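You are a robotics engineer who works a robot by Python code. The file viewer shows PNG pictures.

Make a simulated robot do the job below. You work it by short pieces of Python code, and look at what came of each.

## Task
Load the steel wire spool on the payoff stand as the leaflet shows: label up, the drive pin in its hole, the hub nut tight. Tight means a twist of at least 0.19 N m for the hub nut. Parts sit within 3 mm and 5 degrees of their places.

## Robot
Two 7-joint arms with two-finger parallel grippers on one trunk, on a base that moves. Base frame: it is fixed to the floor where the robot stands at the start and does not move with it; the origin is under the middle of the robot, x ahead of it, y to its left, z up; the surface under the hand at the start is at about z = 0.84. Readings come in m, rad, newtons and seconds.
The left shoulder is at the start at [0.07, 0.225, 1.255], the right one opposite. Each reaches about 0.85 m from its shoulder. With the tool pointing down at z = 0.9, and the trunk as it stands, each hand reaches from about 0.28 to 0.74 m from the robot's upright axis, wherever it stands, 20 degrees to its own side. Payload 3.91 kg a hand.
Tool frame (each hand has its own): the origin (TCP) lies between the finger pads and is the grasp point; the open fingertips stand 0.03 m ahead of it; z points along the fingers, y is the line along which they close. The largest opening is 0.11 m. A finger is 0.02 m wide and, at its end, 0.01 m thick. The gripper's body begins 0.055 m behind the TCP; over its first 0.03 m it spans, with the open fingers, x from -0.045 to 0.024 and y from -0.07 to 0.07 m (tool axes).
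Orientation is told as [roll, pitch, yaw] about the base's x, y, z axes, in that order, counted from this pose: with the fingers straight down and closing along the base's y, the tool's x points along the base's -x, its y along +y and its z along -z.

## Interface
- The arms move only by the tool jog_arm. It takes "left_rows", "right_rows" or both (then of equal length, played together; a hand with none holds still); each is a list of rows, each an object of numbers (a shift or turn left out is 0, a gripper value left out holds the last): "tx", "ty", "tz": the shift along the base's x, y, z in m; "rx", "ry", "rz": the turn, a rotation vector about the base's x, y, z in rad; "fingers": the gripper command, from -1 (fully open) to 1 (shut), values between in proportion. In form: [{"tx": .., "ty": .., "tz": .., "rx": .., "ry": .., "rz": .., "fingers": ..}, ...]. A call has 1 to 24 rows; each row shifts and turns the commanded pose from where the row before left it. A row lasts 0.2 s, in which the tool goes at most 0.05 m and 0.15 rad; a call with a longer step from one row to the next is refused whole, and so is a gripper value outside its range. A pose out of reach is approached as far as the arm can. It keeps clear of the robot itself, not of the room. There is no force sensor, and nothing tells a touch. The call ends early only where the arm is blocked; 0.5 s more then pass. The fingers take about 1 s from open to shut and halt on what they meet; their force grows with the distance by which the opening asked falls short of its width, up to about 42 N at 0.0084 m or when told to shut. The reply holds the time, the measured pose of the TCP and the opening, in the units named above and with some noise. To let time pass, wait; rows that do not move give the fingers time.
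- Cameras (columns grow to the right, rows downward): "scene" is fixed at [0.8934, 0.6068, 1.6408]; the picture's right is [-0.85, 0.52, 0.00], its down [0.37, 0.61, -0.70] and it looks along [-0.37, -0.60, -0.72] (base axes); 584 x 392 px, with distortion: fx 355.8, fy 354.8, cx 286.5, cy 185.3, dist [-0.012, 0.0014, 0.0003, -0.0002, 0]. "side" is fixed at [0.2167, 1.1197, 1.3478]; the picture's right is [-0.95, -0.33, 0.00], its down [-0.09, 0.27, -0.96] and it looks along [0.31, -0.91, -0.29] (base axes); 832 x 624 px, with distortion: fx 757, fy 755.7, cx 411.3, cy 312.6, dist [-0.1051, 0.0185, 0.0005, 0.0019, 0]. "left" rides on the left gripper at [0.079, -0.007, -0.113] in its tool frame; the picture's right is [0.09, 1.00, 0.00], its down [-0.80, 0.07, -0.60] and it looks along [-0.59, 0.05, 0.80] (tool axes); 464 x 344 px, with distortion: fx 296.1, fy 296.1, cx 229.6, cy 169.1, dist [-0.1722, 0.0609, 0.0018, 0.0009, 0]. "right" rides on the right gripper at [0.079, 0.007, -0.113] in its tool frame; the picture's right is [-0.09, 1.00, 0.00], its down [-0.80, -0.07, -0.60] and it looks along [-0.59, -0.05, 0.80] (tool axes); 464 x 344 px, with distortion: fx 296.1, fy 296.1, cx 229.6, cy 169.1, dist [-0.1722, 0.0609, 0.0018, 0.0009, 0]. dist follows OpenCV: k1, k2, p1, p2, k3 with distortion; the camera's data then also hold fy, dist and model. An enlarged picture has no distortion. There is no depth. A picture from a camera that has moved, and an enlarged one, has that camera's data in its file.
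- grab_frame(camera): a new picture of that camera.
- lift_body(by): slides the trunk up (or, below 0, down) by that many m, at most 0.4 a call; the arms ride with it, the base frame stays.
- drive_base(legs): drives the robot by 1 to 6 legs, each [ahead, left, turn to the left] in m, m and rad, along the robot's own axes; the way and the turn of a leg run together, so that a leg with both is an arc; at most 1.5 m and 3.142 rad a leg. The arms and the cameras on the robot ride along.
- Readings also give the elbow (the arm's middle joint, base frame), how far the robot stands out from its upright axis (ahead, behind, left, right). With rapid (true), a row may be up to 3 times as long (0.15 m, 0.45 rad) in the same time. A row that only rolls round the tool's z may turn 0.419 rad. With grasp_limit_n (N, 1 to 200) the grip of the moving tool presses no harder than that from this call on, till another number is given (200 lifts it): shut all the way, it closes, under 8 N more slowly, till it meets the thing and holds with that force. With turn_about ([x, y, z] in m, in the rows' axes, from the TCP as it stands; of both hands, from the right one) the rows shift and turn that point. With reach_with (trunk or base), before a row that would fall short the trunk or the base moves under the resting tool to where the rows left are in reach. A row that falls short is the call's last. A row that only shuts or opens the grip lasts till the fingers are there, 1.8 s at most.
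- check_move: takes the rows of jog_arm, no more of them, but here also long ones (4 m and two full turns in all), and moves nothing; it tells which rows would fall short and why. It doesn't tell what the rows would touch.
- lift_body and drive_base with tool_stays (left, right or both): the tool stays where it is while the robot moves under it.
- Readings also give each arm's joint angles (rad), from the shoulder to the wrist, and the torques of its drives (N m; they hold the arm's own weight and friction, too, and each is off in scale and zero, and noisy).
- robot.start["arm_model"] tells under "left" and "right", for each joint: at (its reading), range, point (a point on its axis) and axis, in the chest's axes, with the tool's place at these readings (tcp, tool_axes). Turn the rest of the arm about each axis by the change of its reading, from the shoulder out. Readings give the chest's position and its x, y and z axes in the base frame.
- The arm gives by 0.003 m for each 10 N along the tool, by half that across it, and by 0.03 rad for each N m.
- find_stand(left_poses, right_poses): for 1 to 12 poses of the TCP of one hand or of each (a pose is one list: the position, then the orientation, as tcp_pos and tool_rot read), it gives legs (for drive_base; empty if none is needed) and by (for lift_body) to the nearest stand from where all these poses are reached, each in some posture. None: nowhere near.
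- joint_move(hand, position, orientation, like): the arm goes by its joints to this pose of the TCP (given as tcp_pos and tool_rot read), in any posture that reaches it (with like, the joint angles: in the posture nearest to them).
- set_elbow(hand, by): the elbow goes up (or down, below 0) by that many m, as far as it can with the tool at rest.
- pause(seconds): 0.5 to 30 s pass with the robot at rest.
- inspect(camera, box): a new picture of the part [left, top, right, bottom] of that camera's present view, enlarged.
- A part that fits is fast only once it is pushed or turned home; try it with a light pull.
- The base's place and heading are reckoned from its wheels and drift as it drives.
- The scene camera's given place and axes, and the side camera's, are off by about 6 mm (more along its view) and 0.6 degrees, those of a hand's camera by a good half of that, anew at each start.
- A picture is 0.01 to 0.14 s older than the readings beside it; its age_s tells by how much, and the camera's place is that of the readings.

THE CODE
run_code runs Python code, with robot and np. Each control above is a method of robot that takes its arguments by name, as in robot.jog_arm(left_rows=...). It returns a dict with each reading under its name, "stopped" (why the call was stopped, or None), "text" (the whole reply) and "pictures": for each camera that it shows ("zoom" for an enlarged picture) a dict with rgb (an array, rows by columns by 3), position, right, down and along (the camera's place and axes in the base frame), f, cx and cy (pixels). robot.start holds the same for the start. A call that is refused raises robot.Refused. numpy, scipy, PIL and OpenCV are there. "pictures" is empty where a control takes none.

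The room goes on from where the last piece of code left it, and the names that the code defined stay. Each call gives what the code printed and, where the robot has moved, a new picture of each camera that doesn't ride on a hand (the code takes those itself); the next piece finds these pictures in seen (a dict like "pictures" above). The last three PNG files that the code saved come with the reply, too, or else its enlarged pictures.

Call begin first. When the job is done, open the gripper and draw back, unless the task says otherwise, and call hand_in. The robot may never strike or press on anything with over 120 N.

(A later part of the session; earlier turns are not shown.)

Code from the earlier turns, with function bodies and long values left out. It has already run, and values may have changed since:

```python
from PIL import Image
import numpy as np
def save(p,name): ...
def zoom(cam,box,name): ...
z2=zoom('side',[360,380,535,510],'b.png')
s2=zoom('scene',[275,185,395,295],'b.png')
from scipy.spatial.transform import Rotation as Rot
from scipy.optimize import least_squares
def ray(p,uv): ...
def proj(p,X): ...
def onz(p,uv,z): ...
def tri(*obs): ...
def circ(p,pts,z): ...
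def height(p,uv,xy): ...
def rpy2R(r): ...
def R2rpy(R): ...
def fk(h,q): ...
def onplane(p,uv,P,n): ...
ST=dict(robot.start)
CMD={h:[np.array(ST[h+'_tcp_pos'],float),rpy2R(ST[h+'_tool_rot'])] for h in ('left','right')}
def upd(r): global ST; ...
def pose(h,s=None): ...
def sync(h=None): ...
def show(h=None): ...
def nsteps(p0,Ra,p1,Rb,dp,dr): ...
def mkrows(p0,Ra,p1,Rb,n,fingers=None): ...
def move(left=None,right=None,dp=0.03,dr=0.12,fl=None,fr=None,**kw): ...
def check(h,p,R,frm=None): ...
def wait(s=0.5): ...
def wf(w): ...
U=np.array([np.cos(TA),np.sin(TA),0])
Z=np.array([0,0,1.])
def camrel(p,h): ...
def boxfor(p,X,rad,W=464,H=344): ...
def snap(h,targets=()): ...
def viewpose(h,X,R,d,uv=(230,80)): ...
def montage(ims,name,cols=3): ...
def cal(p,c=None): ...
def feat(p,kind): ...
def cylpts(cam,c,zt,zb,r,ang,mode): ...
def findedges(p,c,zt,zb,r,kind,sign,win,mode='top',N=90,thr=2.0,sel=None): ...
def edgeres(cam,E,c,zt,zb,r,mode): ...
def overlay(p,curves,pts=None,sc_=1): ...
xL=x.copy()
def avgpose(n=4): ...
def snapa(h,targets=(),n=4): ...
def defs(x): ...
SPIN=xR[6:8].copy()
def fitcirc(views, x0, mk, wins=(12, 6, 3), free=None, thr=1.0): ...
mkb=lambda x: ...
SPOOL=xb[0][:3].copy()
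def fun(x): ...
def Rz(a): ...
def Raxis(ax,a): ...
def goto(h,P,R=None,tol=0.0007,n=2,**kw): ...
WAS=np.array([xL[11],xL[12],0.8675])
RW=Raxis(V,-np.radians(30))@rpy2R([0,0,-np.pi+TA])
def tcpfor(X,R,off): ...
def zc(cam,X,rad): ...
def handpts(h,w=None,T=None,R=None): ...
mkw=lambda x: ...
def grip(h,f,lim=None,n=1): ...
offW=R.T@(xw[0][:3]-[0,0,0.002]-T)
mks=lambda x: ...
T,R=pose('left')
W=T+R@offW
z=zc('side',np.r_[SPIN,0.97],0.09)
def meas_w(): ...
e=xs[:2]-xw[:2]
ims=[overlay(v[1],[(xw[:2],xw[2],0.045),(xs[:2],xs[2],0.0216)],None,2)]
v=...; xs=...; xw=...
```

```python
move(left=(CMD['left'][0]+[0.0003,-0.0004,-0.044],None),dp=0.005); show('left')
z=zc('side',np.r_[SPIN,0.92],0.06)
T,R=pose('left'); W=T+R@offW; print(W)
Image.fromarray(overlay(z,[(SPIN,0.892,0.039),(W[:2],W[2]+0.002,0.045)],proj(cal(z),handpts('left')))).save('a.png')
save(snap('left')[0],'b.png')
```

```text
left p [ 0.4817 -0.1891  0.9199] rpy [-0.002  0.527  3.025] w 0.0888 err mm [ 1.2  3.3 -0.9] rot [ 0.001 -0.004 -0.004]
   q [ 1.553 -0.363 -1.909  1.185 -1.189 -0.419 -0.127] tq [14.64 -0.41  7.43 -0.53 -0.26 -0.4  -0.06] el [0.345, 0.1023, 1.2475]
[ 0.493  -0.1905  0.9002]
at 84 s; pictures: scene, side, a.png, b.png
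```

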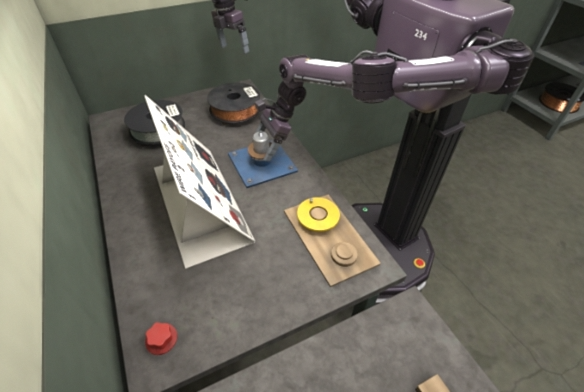

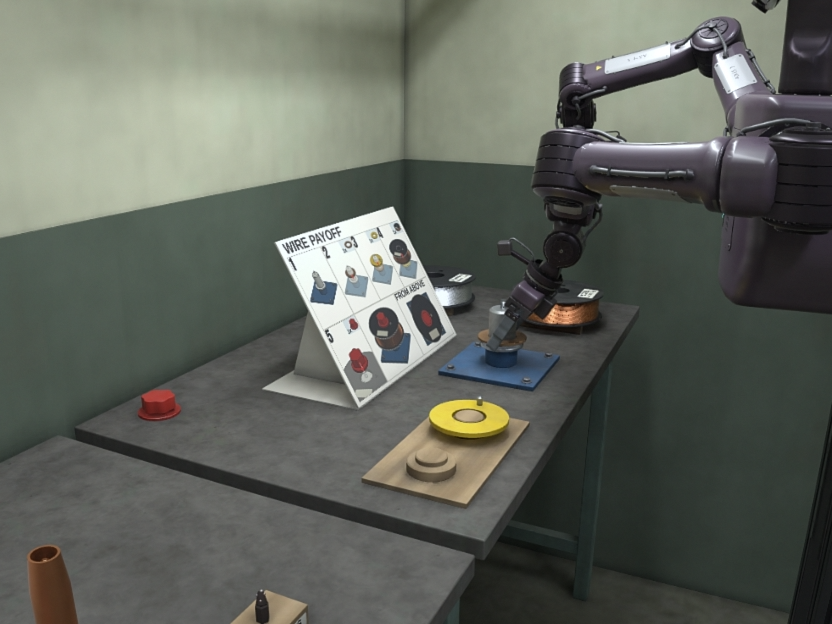

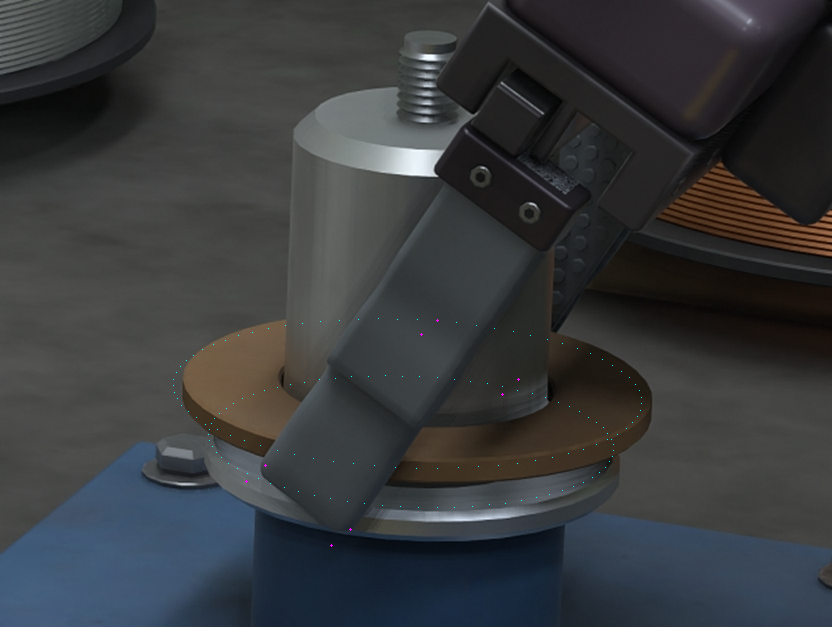

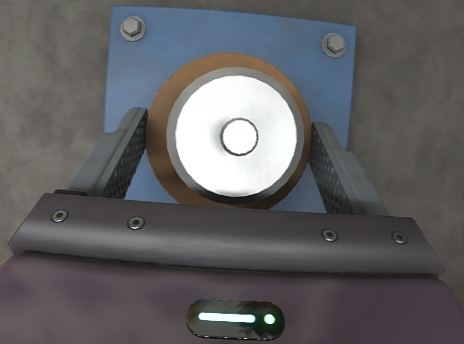

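```python
move(left=(CMD['left'][0]+[0,0,-0.0085],None),dp=0.003); show('left')
za=zc('side',np.r_[SPIN,0.91],0.05); save(za,'a.png')
grip('left',-1); 
zb=zc('side',np.r_[SPIN,0.91],0.05); save(zb,'b.png')
move(left=(CMD['left'][0]-RW[:,2]*0.03+[0,0,0.02],None),dp=0.015)
move(left=(CMD['left'][0]+[0,0,0.09],None)); show('left')
zc_=zc('side',np.r_[SPIN,0.91],0.05); save(zc_,'c.png')
```

```text
left p [ 0.4798 -0.1892  0.912 ] rpy [-0.002  0.527  3.025] w 0.0888 err mm [-0.7  3.2 -0.3] rot [ 0.001 -0.004 -0.004]
   q [ 1.487 -0.356 -1.876  1.152 -1.194 -0.483 -0.18 ] tq [14.62 -1.38  7.34  0.32  0.1  -0.06 -0.07] el [0.3438, 0.1045, 1.2319]
left p [ 0.4667 -0.1883  1.05  ] rpy [-0.002  0.525  3.025] w 0.1101 err mm [1.1 2.4 1.8] rot [ 0.002 -0.002 -0.004]
   q [ 1.909 -0.333 -1.778  1.354 -1.332 -0.148  0.016] tq [13.66  4.07  7.46 -3.41 -0.07 -0.48 -0.06] el [0.3322, 0.1078, 1.3447]
at 88 s; pictures: scene, side, a.png, b.png, c.png
```

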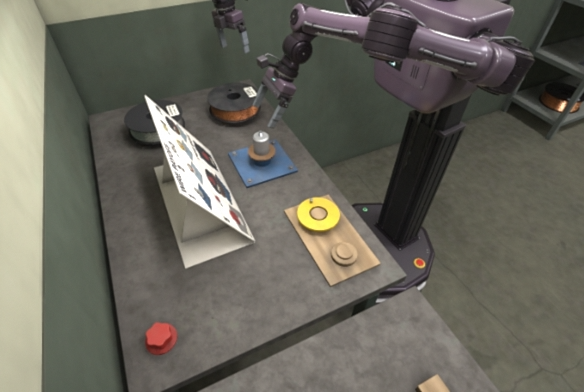

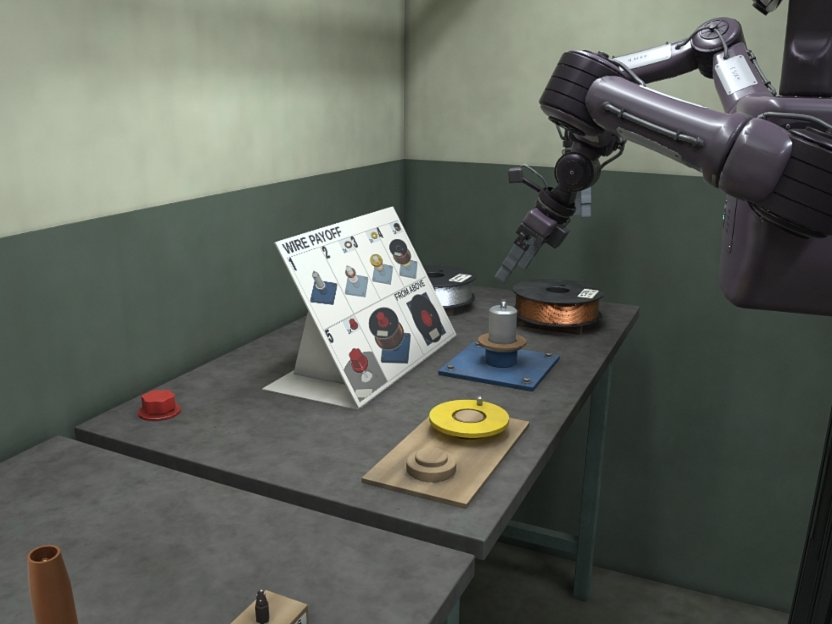

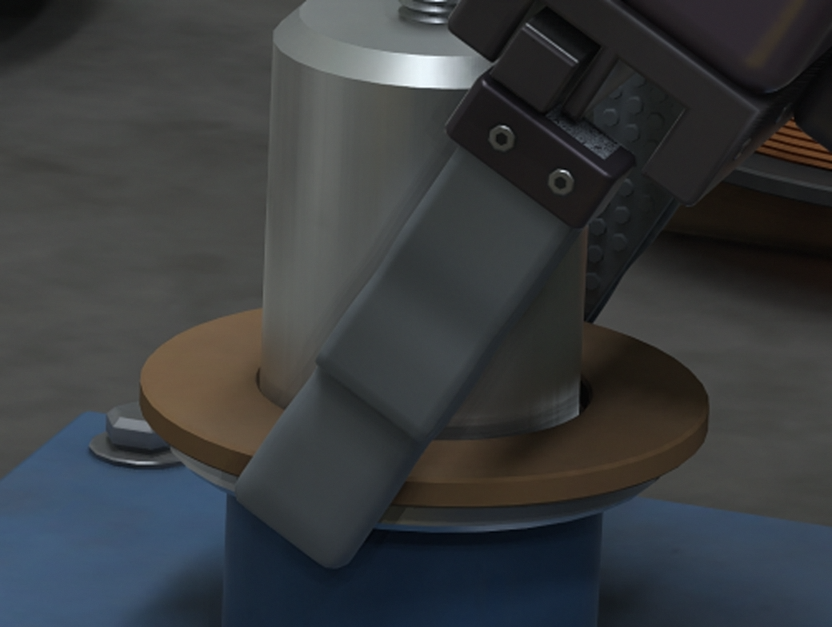

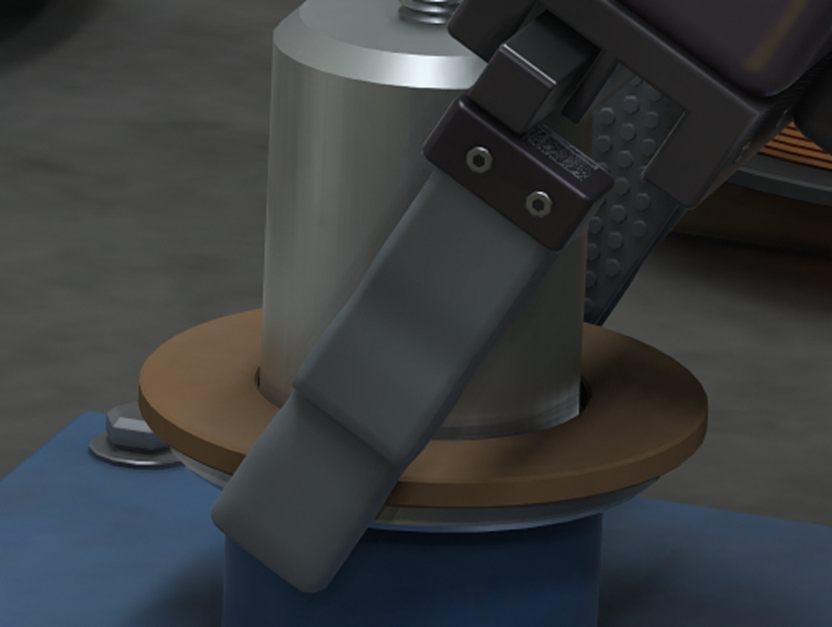

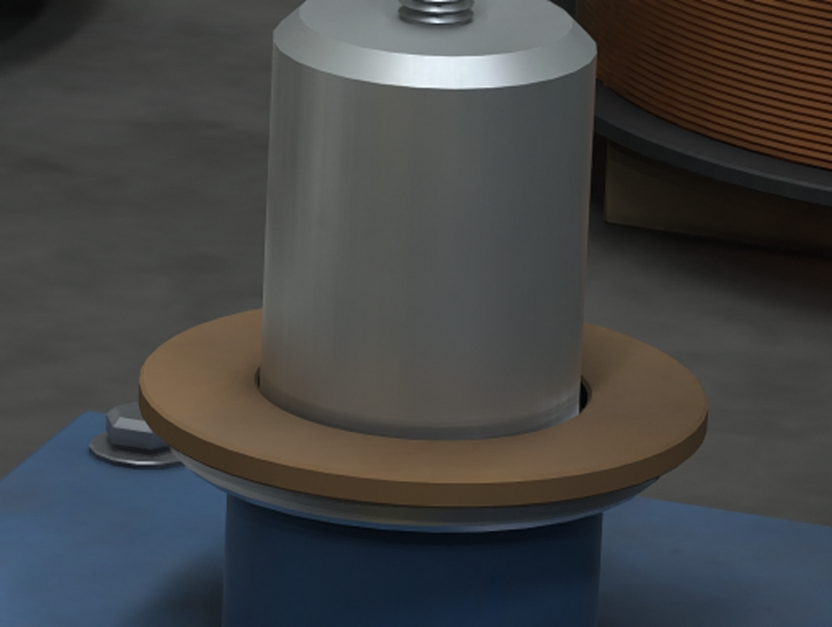

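```python
def Rfrom(z,y):
    z=np.array(z,float);z/=np.linalg.norm(z); y=np.array(y,float); y=y-z*(y@z); y/=np.linalg.norm(y); return np.c_[np.cross(y,z),y,z]
YEL=np.array([xL[6],xL[7],0.869])
for sgn in (1,-1):
    RY=Rfrom(U,sgn*Z); print('cam side',RY[:,0])
    offY=np.array([0,0,0.03+0.047])
    PY=tcpfor(YEL,RY,offY); PS=tcpfor(np.r_[SPIN,0.8985],RY,offY)
    pts=[CMD['left'],(np.array([0.45,0.1,1.05]),RW),(PY+[0,0,0.12],RY),(PY-U*0.03,RY),(PY,RY),(PY+[0,0,0.13],RY),(PS+[0,0,0.10],RY),(PS,RY)]
    rows=[]
    for a,b in zip(pts[:-1],pts[1:]): rows+=mkrows(*a,*b,3)
    print(robot.check_move(left_rows=rows)['text'])
    print(robot.find_stand(left_poses=[list(map(float,[*p,*R2rpy(R)])) for p,R in pts[2:]]+[list(map(float,[*(PS-U*0.03),*R2rpy(RY)]))])['text'])
c=cal(z2); o=c['position'][:2]; u=(o-YEL[:2])/np.linalg.norm(o-YEL[:2])
print('yellow front',height(c,(517,254),YEL[:2]+u*0.0595),height(c,(517,275),YEL[:2]+u*0.06))
print('board',tri((c,(507,595)),(cal(s2),(453,280))),height(c,(507,616),(0.423,0.313)), tri((c,(803,201)),(cal(s2),(268,35))))
for uv in [(545,322),(400,135),(352,73)]:
    p=onz(cal(s2),uv,0.84); print('edge',p,p@U)
for uv in [(694,625),(830,422)]:
    p=onz(c,uv,0.84); print('edge',p,p@U)
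print(YEL@U)
```

```text
cam side [ 0.1115  0.9938 -0.    ]
left hand would fall short: row 18, 19, 20, 21 (row 18: the arm would meet the robot's body; short by 0.046 m and 0.0 rad; the last pose is in reach with the trunk moved by -0.1 m; with reach_with the robot looks for a place from which the rows are in reach)
legs: [[0.0, -0.075, 0.0]]
by: 0.0
cam side [-0.1115 -0.9938  0.    ]
left hand would fall short: row 5, 6, 7, 8, 9, 10, 11, 12, 13, 14, 15, 16, 17, 18, 19, 20, 21 (row 5: the arm would meet the robot's body; short by 0.014 m and 0.297 rad; the last pose is in reach with the trunk moved by -0.1 m; with reach_with the robot looks for a place from which the rows are in reach)
legs: [[0.0, -0.075, 0.0]]
by: 0.0
yellow front [0.4583 0.1644 0.8732] [0.458  0.1648 0.8665]
board (array([0.4207, 0.3135, 0.8486]), [0.0004, 0.0004]) [0.4206 0.3124 0.8419] (array([0.3922, 0.0473, 0.8491]), [0.0002, 0.0002])
edge [0.3831 0.3711 0.84  ] 0.33933454689126874
edge [0.3606 0.186  0.84  ] 0.3376046255412692
edge [0.3517 0.1135 0.84  ] 0.33686892144194297
edge [0.3735 0.2972 0.84  ] 0.33805303969146216
edge [0.3594 0.1756 0.84  ] 0.33762201047351503
0.4579745285140364
at 88 s; pictures: scene, side
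```

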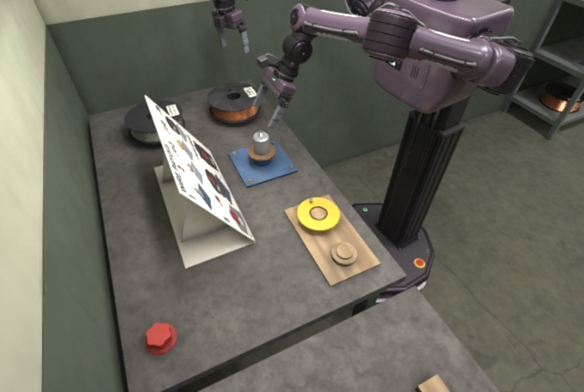

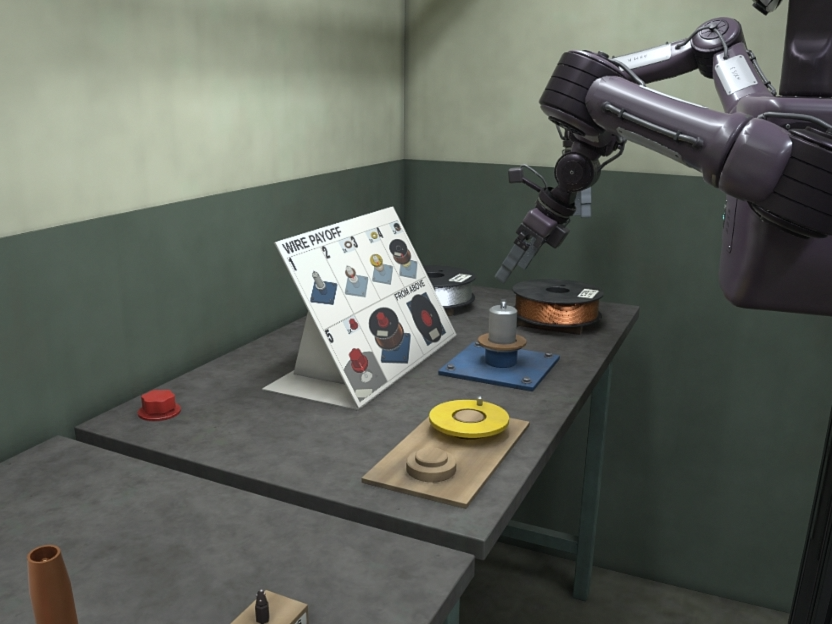

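```python
sync()
move(left=([0.47,0.30,1.06],RW),right=([0.43,-0.30,1.12],None)); show()
r=upd(robot.drive_base(legs=[[-0.05,-0.2,0.0]])); print(r['text']); sync()
```

```text
left p [0.4685 0.2972 1.0566] rpy [0.008 0.522 3.035] w 0.1101 err mm [-1.5 -2.8 -3.4] rot [-0.007  0.002  0.001]
   q [ 2.075  1.405 -1.972  2.232 -1.19  -0.211 -0.892] tq [ 9.34 -4.78  8.23 -0.35  0.78 -0.28  0.04] el [0.1306, 0.5188, 1.2825]
right p [ 0.4297 -0.3011  1.1195] rpy [0.122 0.066 0.296] w 0.11 err mm [-0.3 -1.1 -0.5] rot [ 0.001  0.002 -0.   ]
   q [-0.414  2.368  0.429  1.925 -1.155  0.757  2.112] tq [11.92  6.83  6.01 -5.87 -0.11  0.27 -0.06] el [0.1763, -0.4273, 1.4532]
t: 95.3
left_tcp_pos: [0.4163, 0.093, 1.0574]
left_tool_rot: [0.007, 0.524, 3.038]
left_width: 0.1101
left_joint angles: [2.073, 1.405, -1.972, 2.231, -1.189, -0.213, -0.892]
left_joint torques: [9.09, -4.97, 7.89, -0.78, 0.92, -0.39, -0.02]
left_elbow: [0.0804, 0.3136, 1.2833]
right_tcp_pos: [0.3829, -0.5054, 1.1193]
right_tool_rot: [0.124, 0.065, 0.303]
right_width: 0.11
right_joint angles: [-0.412, 2.368, 0.428, 1.927, -1.155, 0.756, 2.112]
right_joint torques: [11.28, 7.21, 6.29, -6.2, 0.15, 0.25, -0.07]
right_elbow: [0.1255, -0.6336, 1.4503]
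trunk travel left (down, up): [-0.75, 0.19]
robot x, y, heading: [-0.046, -0.2088, 0.006]
stands out: [0.504, 0.265, 0.587, 0.511]
chest position: [-0.0461, -0.2064, 1.2556]
chest axes: [[1.0, 0.0044, -0.0028], [-0.0044, 1.0, 0.001], [0.0028, -0.001, 1.0]]
at 95 s; pictures: scene, side
```

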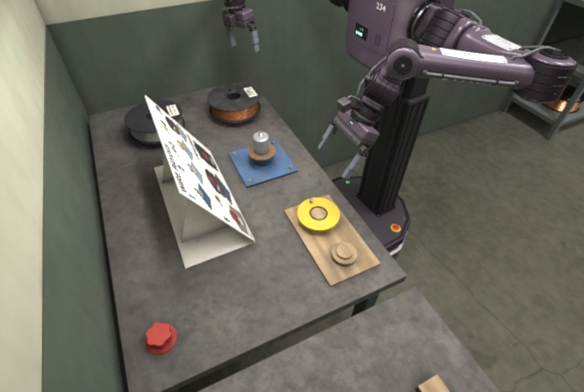

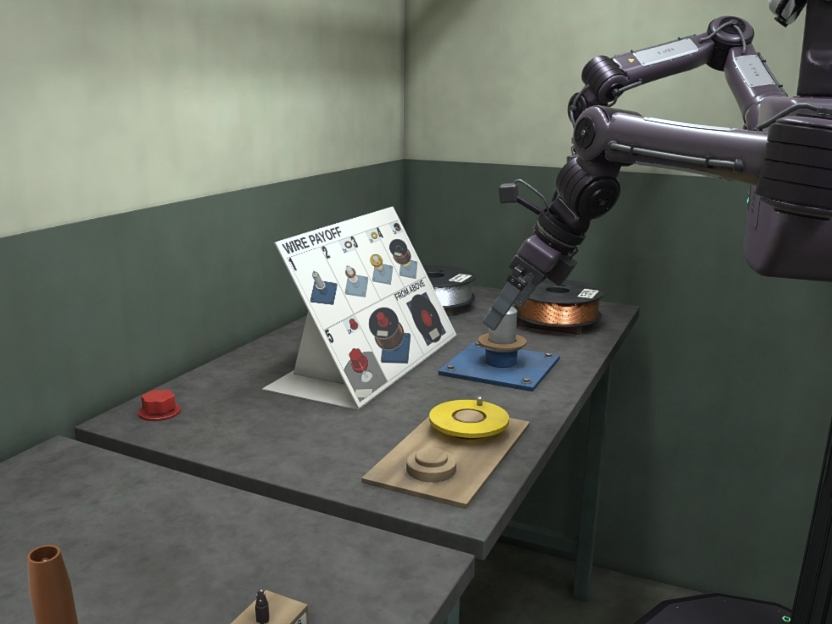

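```python
DR=np.zeros(3)  # reading -> world: rotation DR[2] about origin, then shift
def pose(h,s=None):
    s=s or ST; Q=Rz(DR[2])
    return Q@np.array(s[h+'_tcp_pos'],float)+[DR[0],DR[1],0],Q@rpy2R(s[h+'_tool_rot'])
def toread(p,R):
    Q=Rz(-DR[2]); return Q@(np.array(p)-[DR[0],DR[1],0]),Q@R
def mkrows(p0,Ra,p1,Rb,n,fingers=None):
    Q=Rz(-DR[2]); d=Q@(p1-p0)/n; w=Q@Rot.from_matrix(Rb@Ra.T).as_rotvec()/n
    row=dict(tx=float(d[0]),ty=float(d[1]),tz=float(d[2]),rx=float(w[0]),ry=float(w[1]),rz=float(w[2]))
    if fingers is not None: row['fingers']=float(fingers)
    return [dict(row) for _ in range(n)]
mky=lambda x:[(x[:2],x[2],x[2]-0.007,0.060,'yel',-1,'sil')]
mko=lambda x:[(x[:2],x[2],x[2],0.1003,'gray',-1,'top')]
M=[]
Rr=CMD['right'][1]
for k,(pl,pr) in enumerate([([0.45,0.11,1.0],[0.41,-0.52,1.10]),([0.46,-0.02,1.06],[0.40,-0.50,1.06]),([0.46,-0.15,1.06],None)]):
    move(left=(pl,RW),right=None if pr is None else (pr,Rr))
    if k==0:
        v=snapa('left',[(YEL,0.08)],1); x=fitcirc([v[1]],[*YEL[:2],0.872],mky,(25,10,4)); print('yel',x); M.append((x[0][:2],YEL[:2])); i1=overlay(v[1],[(x[0][:2],x[0][2],0.06)])
    if k==2:
        v=snapa('left',[(np.r_[SPIN,0.957],0.045)],1); x=fitcirc([v[1]],[*SPIN,0.957,0.0214],mks,(30,10,4),free=[0,1]); print('spin',x); M.append((x[0][:2],SPIN)); i2=overlay(v[1],[(x[0][:2],x[0][2],0.0214)])
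    if pr is not None:
        v=snapa('right',[(SPOOL,0.06)],1); x=fitcirc([v[1]],[*SPOOL[:2],0.916,0.027],mkb,(25,10,4),free=[0,1]); print('bore',x); M.append((x[0][:2],SPOOL[:2])); i3=overlay(v[1],[(x[0][:2],x[0][2],0.027)])
def fitdrift(M):
    s=least_squares(lambda d:np.concatenate([Rz(d[2])[:2,:2]@a+d[:2]-b for a,b in M]+[[d[2]*0.05]]),np.zeros(3)); print(s.x,np.round(s.fun*1000,1)); return s.x
d=fitdrift(M)
montage([i1,i2,i3],'a.png')
```

```text
yel (array([0.4727, 0.1072, 0.8726]), 0.01, 90)
bore (array([ 0.4382, -0.5081,  0.916 ,  0.027 ]), 0.26, 90)
bore (array([ 0.4385, -0.5088,  0.916 ,  0.027 ]), 0.44, 90)
spin (array([ 0.4925, -0.1914,  0.957 ,  0.0214]), 0.5, 90)
[-0.      0.0012 -0.0019] [ 0.1  0.9 -0.2 -0.4  0.1 -1.1  0.   0.6 -0.1]
at 103 s; pictures: scene, side, a.png
```

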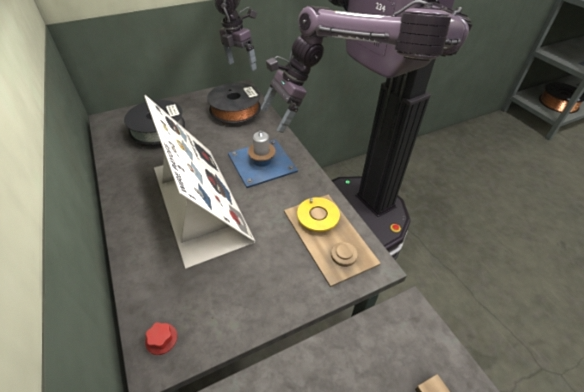

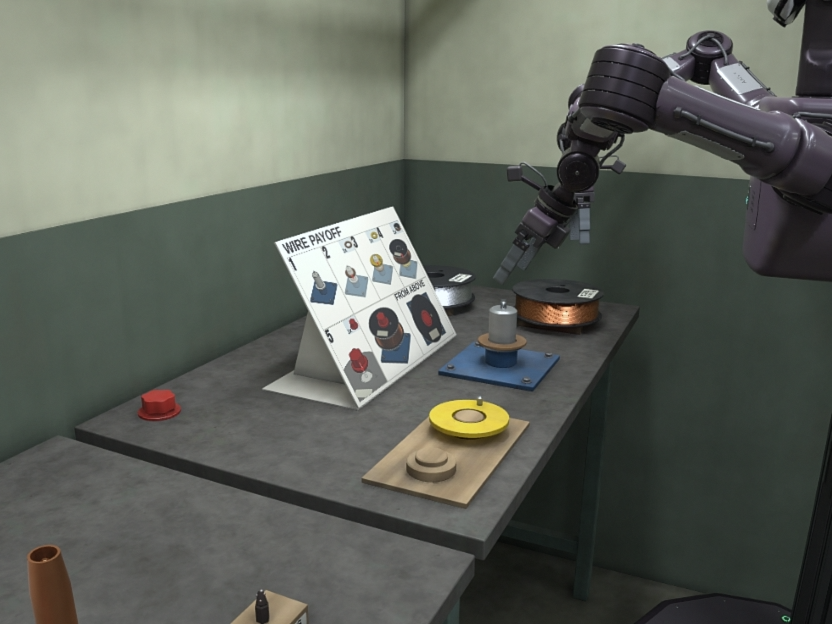

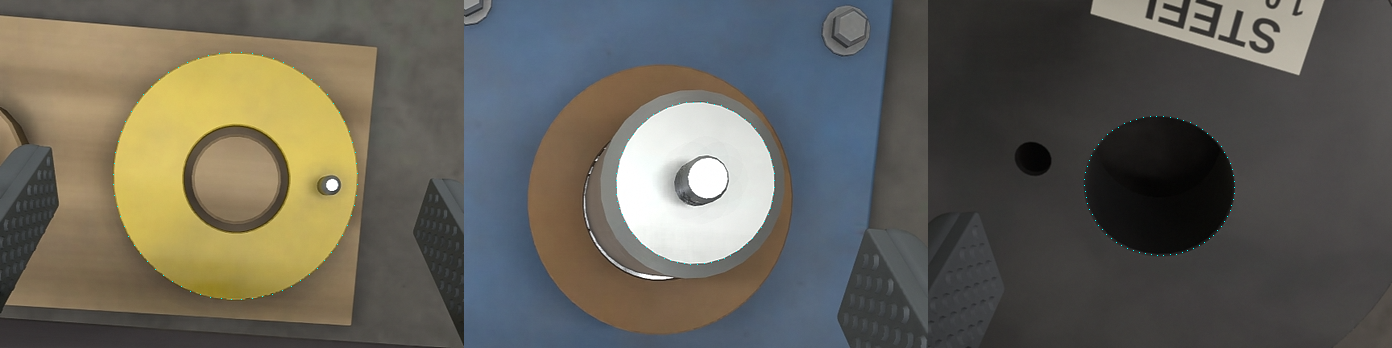

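```python
DR=d.copy(); sync()
def checkpath(n=3,**paths):
    kw={}
    for h,pts in paths.items():
        pts=[CMD[h]]+list(pts); rows=[]
        for a,b in zip(pts[:-1],pts[1:]): rows+=mkrows(np.array(a[0]),a[1],np.array(b[0]),b[1],n)
        kw[h+'_rows']=rows
    return robot.check_move(**kw)['text']
YEL[2]=0.869
for sgn in (1,-1):
    RY=Rfrom(U,sgn*Z); print('cam side',RY[:,0])
    PY=tcpfor(YEL,RY,offY); PS=tcpfor(np.r_[SPIN,0.8985],RY,offY)
    pts=[(np.array([0.43,0.12,1.05]),RW),(PY+[0,0,0.12],RY),(PY-U*0.03,RY),(PY,RY),(PY+[0,0,0.13],RY),(PS+[0,0,0.10],RY),(PS,RY),(PS-U*0.04,RY)]
    print(checkpath(left=pts))
```

```text
cam side [ 0.1115  0.9938 -0.    ]
every row is in reach
cam side [-0.1115 -0.9938  0.    ]
left hand would fall short: row 5, 6, 7, 8, 9, 10, 11, 12, 13, 14, 15, 16, 17, 18, 19, 20, 21, 22, 23, 24 (row 5: joint 7 at its end (1 is at the shoulder); short by 0.004 m and 0.105 rad; another posture of the arm reaches the last pose; with reach_with the robot looks for a place from which the rows are in reach)
at 103 s; pictures: scene, side
```

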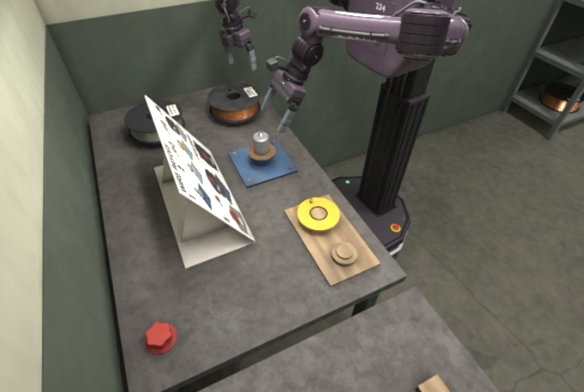

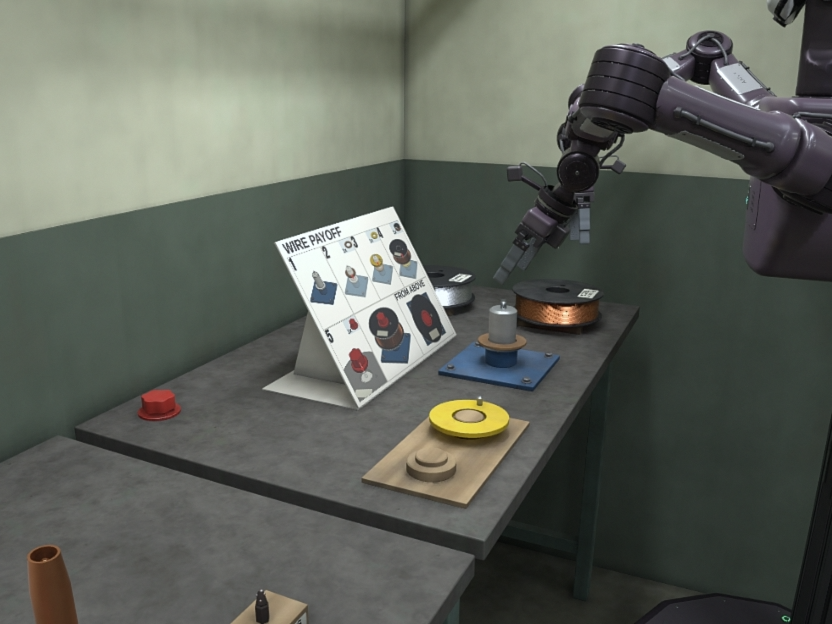

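```python
RY=Rfrom(U,Z); PY=tcpfor(YEL,RY,offY)
move(left=([0.43,0.12,1.05],RW)); move(left=(PY-U*0.035+[0,0,0.11],RY),fl=wf(0.017)); wait(1); show('left')
T,R=pose('left')
def bodypts(h,T=None,R=None,hw=0.053):
    if T is None: T,R=pose(h)
    return np.array([T+R@np.array([x,y,-0.055]) for x in(-.024,.024) for y in(-hw,hw)])
z=zc('side',T-U*0.04,0.10)
Image.fromarray(overlay(z,[],proj(cal(z),np.r_[handpts('left'),bodypts('left')]))).save('a.png')
save(snap('left')[0],'b.png')
```

```text
left p [0.3611 0.1181 0.981 ] rpy [ 1.571 -0.001 -1.68 ] w 0.0171 err mm [-0.4 -1.1  2. ] rot [-0.001 -0.     0.001]
   q [ 1.159  1.388 -2.534  2.131  1.438 -0.15  -0.627] tq [ 5.29  4.71  3.84  4.35  1.62  0.66 -0.09] el [0.0725, 0.3133, 1.2133]
at 110 s; pictures: scene, side, a.png, b.png
```

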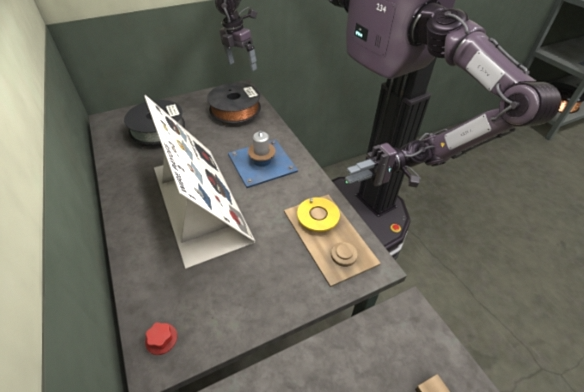

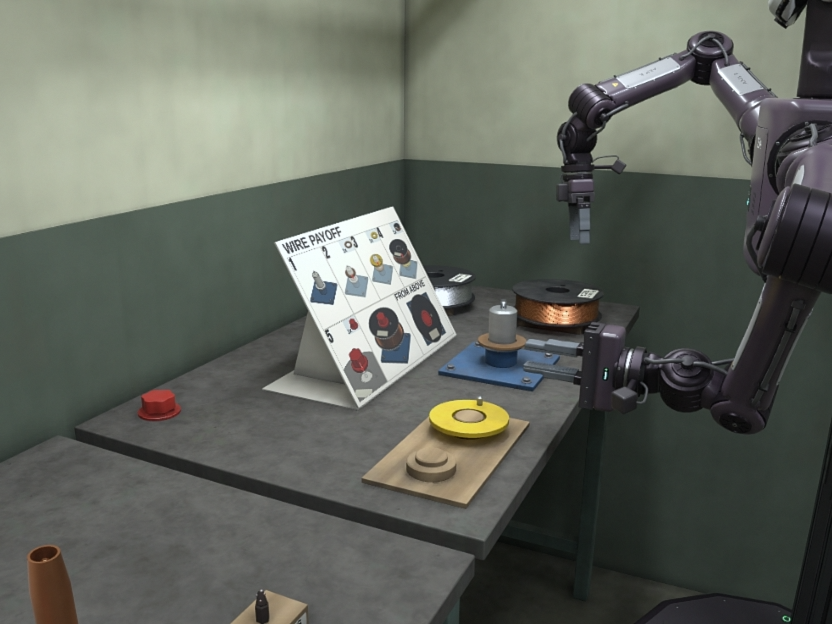

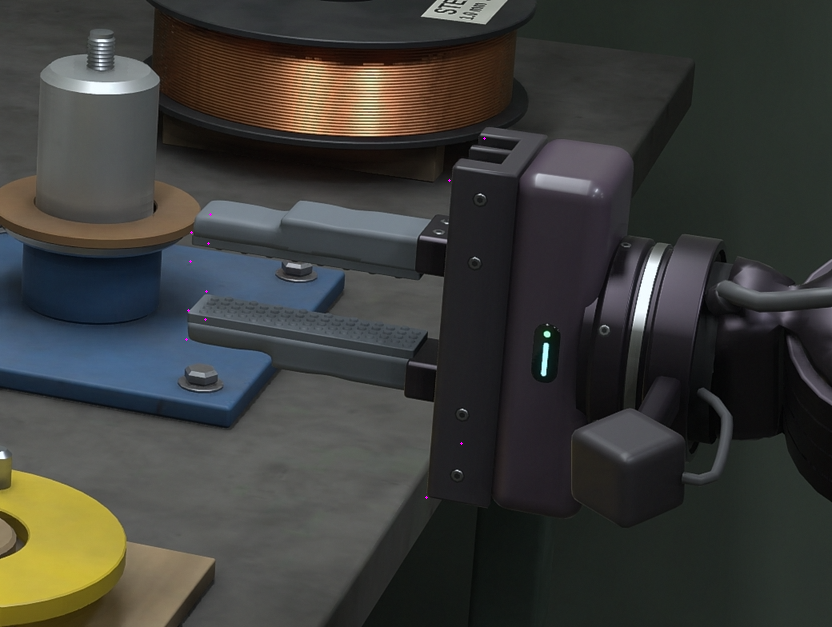

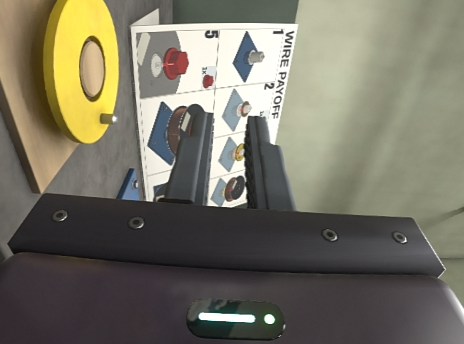

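```python
sync('left')
move(left=(PY-U*0.03+[0,0,0.02],RY),dp=0.02); show('left')
move(left=(PY-U*0.03+[0,0,0.002],RY),dp=0.006); show('left')
def yview():
    T,R=pose('left')
    v=snapa('left',[(T+R[:,2]*0.055,0.045)],1)
    cur=[(YEL[:2],0.8725,0.06),(YEL[:2],0.8655,0.06)]
    Image.fromarray(overlay(v[1],cur,proj(cal(v[1]),handpts('left')),2).transpose(1,0,2)[::-1,::-1].copy()).save('b.png')
    z=zc('side',T+U*0.01,0.075)
    Image.fromarray(overlay(z,cur,proj(cal(z),np.r_[handpts('left'),bodypts('left',hw=0.056)]))).save('a.png')
    return v
v=yview()
```

```text
left p [0.3671 0.1175 0.8885] rpy [ 1.571 -0.003 -1.68 ] w 0.0171 err mm [ 0.6 -1.1 -0.5] rot [-0.003  0.     0.001]
   q [ 0.565  1.162 -2.007  1.763  1.47  -0.129 -0.532] tq [ 6.38  8.63  3.25  3.88  1.62  0.46 -0.09] el [0.0839, 0.289, 1.1324]
left p [0.3664 0.1182 0.8718] rpy [ 1.569 -0.003 -1.68 ] w 0.0171 err mm [-0.1 -0.4  0.8] rot [-0.003  0.002  0.001]
   q [ 0.45   1.127 -1.881  1.693  1.442 -0.099 -0.517] tq [ 5.89  8.51  3.22  3.41  1.81  0.58 -0.12] el [0.0766, 0.2822, 1.1193]
at 113 s; pictures: scene, side, b.png, a.png
```

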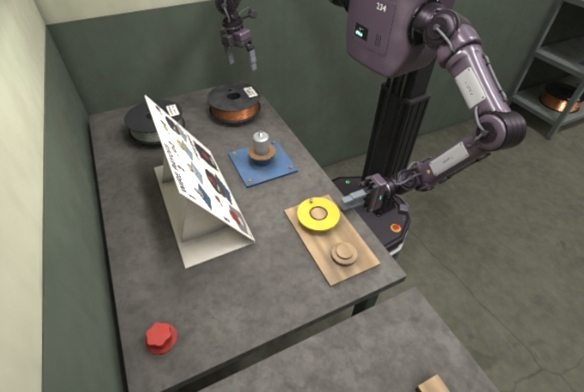

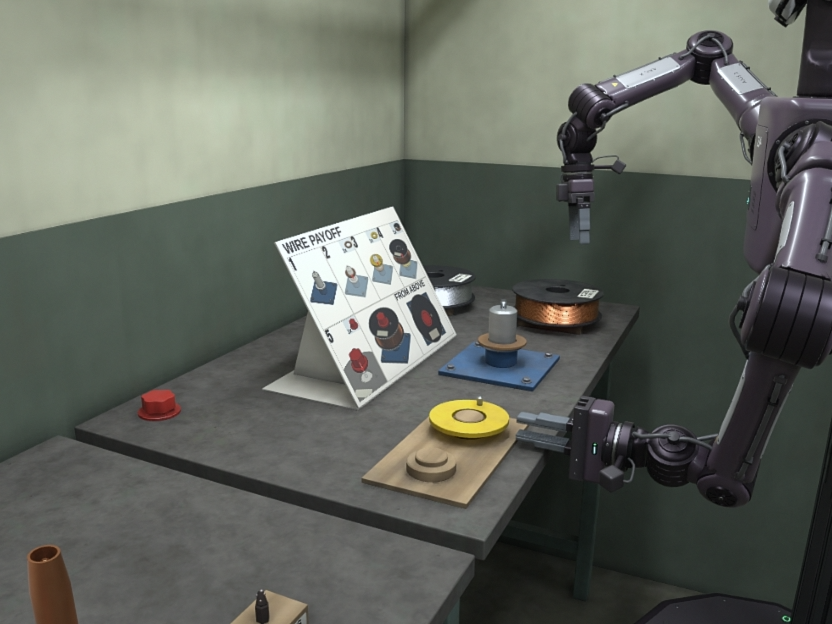

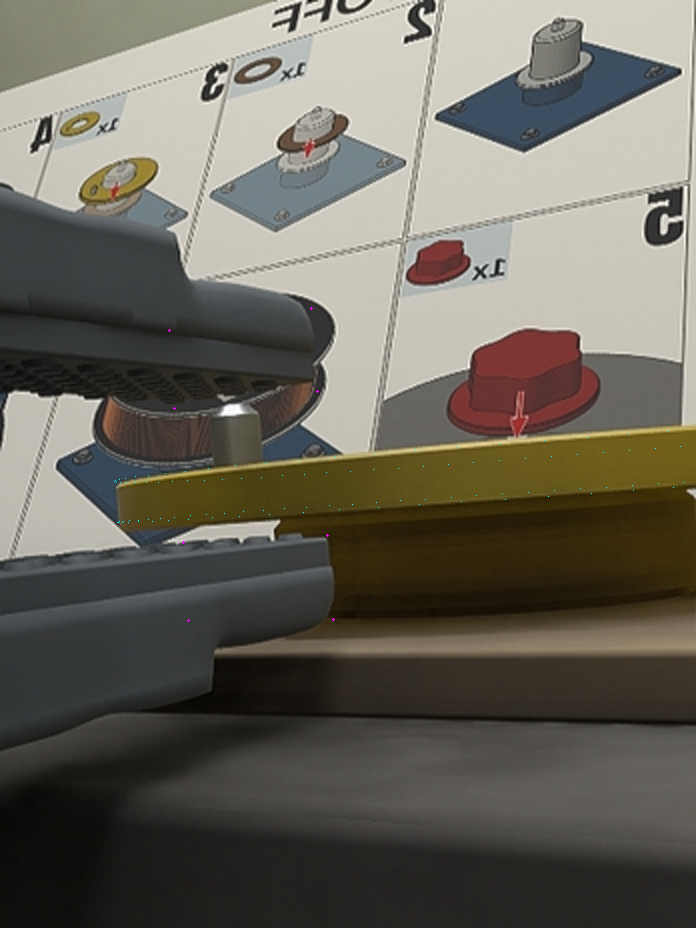

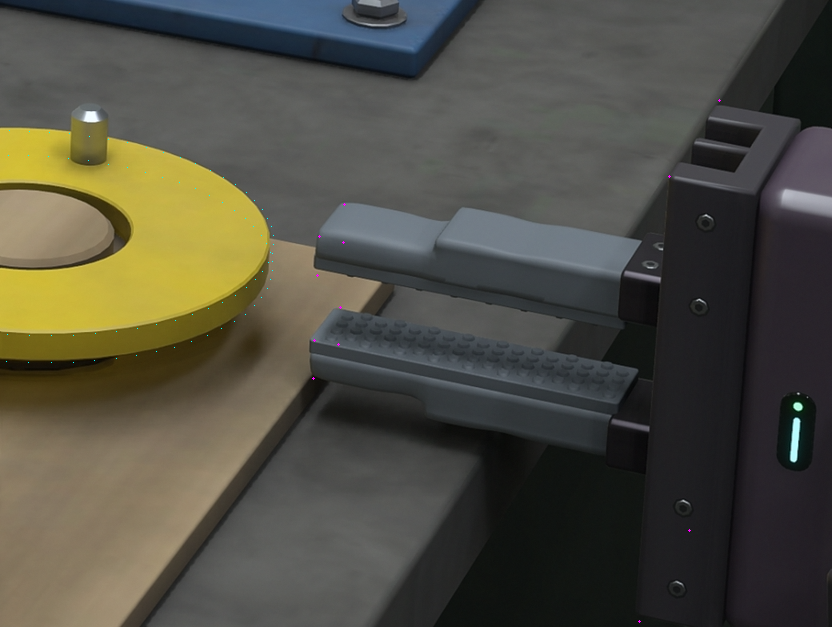

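```python
grip('left',wf(0.0135))
move(left=(CMD['left'][0]+U*0.012+[0,0,-0.0017],None),dp=0.005); show('left')
move(left=(CMD['left'][0]+U*0.018,None),dp=0.004); show('left')
v=yview()
```

```text
left p [0.3787 0.1166 0.8693] rpy [ 1.569 -0.003 -1.68 ] w 0.014 err mm [ 0.3 -0.6  0. ] rot [-0.003  0.002  0.001]
   q [ 0.384  1.122 -1.761  1.676  1.377 -0.08  -0.515] tq [ 5.93  9.03  3.71  4.01  1.64  0.42 -0.02] el [0.0699, 0.2817, 1.1151]
left p [0.3965 0.1139 0.8693] rpy [ 1.569 -0.003 -1.68 ] w 0.014 err mm [ 0.2 -1.4  0. ] rot [-0.003  0.002  0.001]
   q [ 0.328  1.112 -1.632  1.665  1.295 -0.066 -0.522] tq [6.63 9.32 4.57 3.7  1.69 0.56 0.  ] el [0.068, 0.2824, 1.1102]
at 117 s; pictures: scene, side, b.png, a.png
```

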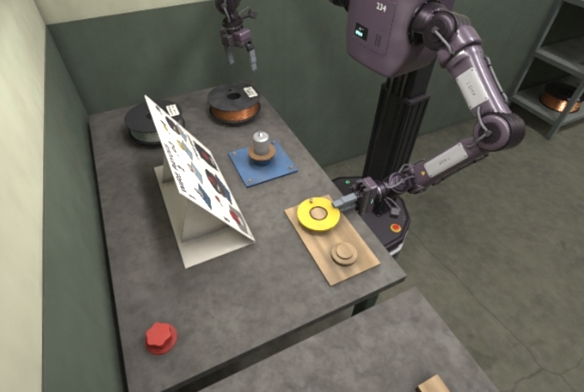

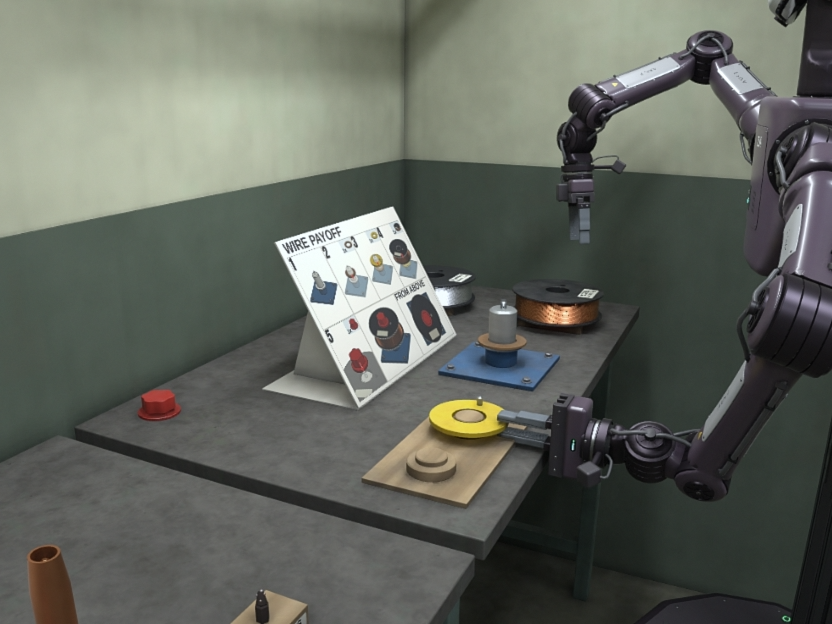

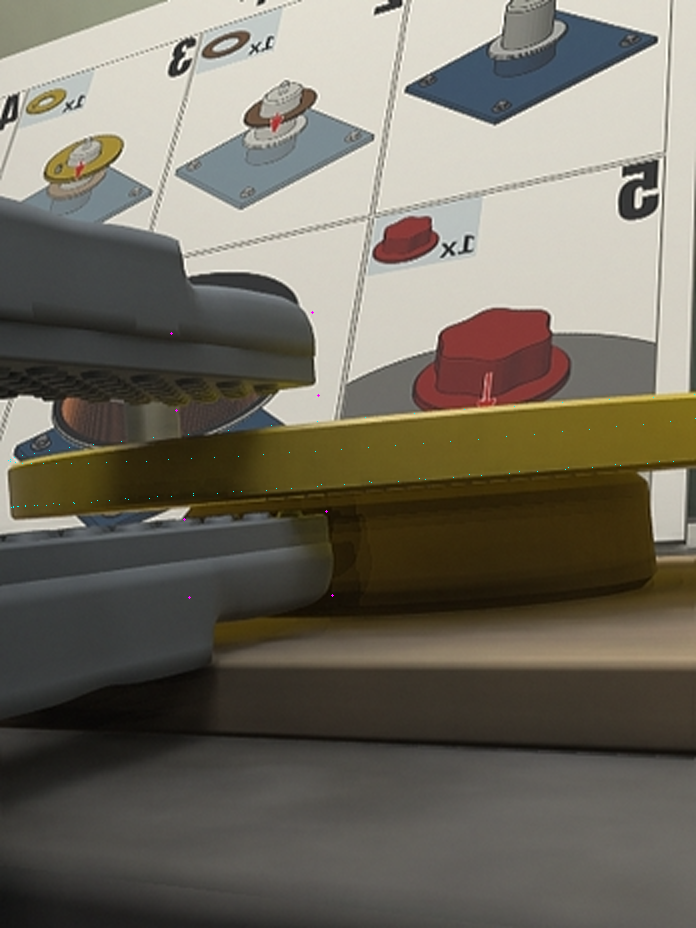

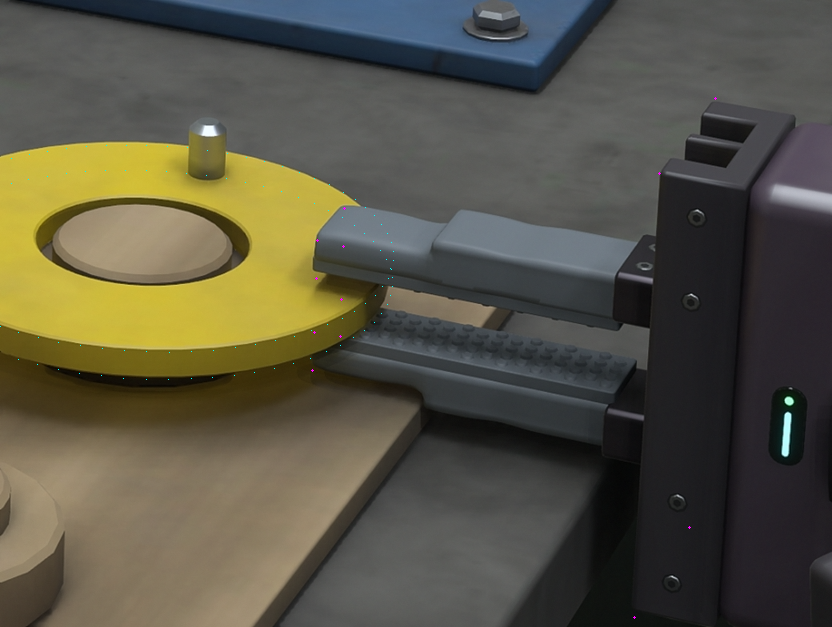

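```python
grip('left',1,45); wait(0.5); show('left')
move(left=(CMD['left'][0]+[0,0,0.015],None),dp=0.004); wait(1); show('left')
def plateview(zc0):
    T,R=pose('left'); C=T+R@offY
    v=snapa('left',[(T+R[:,2]*0.07,0.07)],1)
    cur=[(C[:2],C[2]+0.0035,0.06),(C[:2],C[2]-0.0035,0.06)]
    Image.fromarray(np.rot90(overlay(v[1],cur,proj(cal(v[1]),handpts('left')),2)).copy()).save('b.png')
    z=zc('side',C-U*0.03,0.09)
    Image.fromarray(overlay(z,cur,proj(cal(z),np.r_[handpts('left'),bodypts('left',hw=0.056)]))).save('a.png')
    return v,z
v,z=plateview(0)
```

```text
left p [0.3964 0.1141 0.8687] rpy [ 1.571 -0.003 -1.679] w 0.0072 err mm [ 0.1 -1.1 -0.6] rot [-0.003  0.     0.002]
   q [ 0.326  1.11  -1.632  1.663  1.297 -0.066 -0.522] tq [ 5.97  8.24  4.72  3.92  1.74  0.55 -0.05] el [0.0639, 0.2787, 1.1106]
left p [0.3952 0.1151 0.8825] rpy [ 1.569 -0.005 -1.679] w 0.0072 err mm [-1.1 -0.1 -1.8] rot [-0.005  0.002  0.002]
   q [ 0.335  1.155 -1.627  1.733  1.283 -0.075 -0.543] tq [ 6.68  8.94  4.91  4.22  2.01  0.72 -0.05] el [0.0636, 0.2857, 1.1246]
at 121 s; pictures: scene, side, b.png, a.png
```

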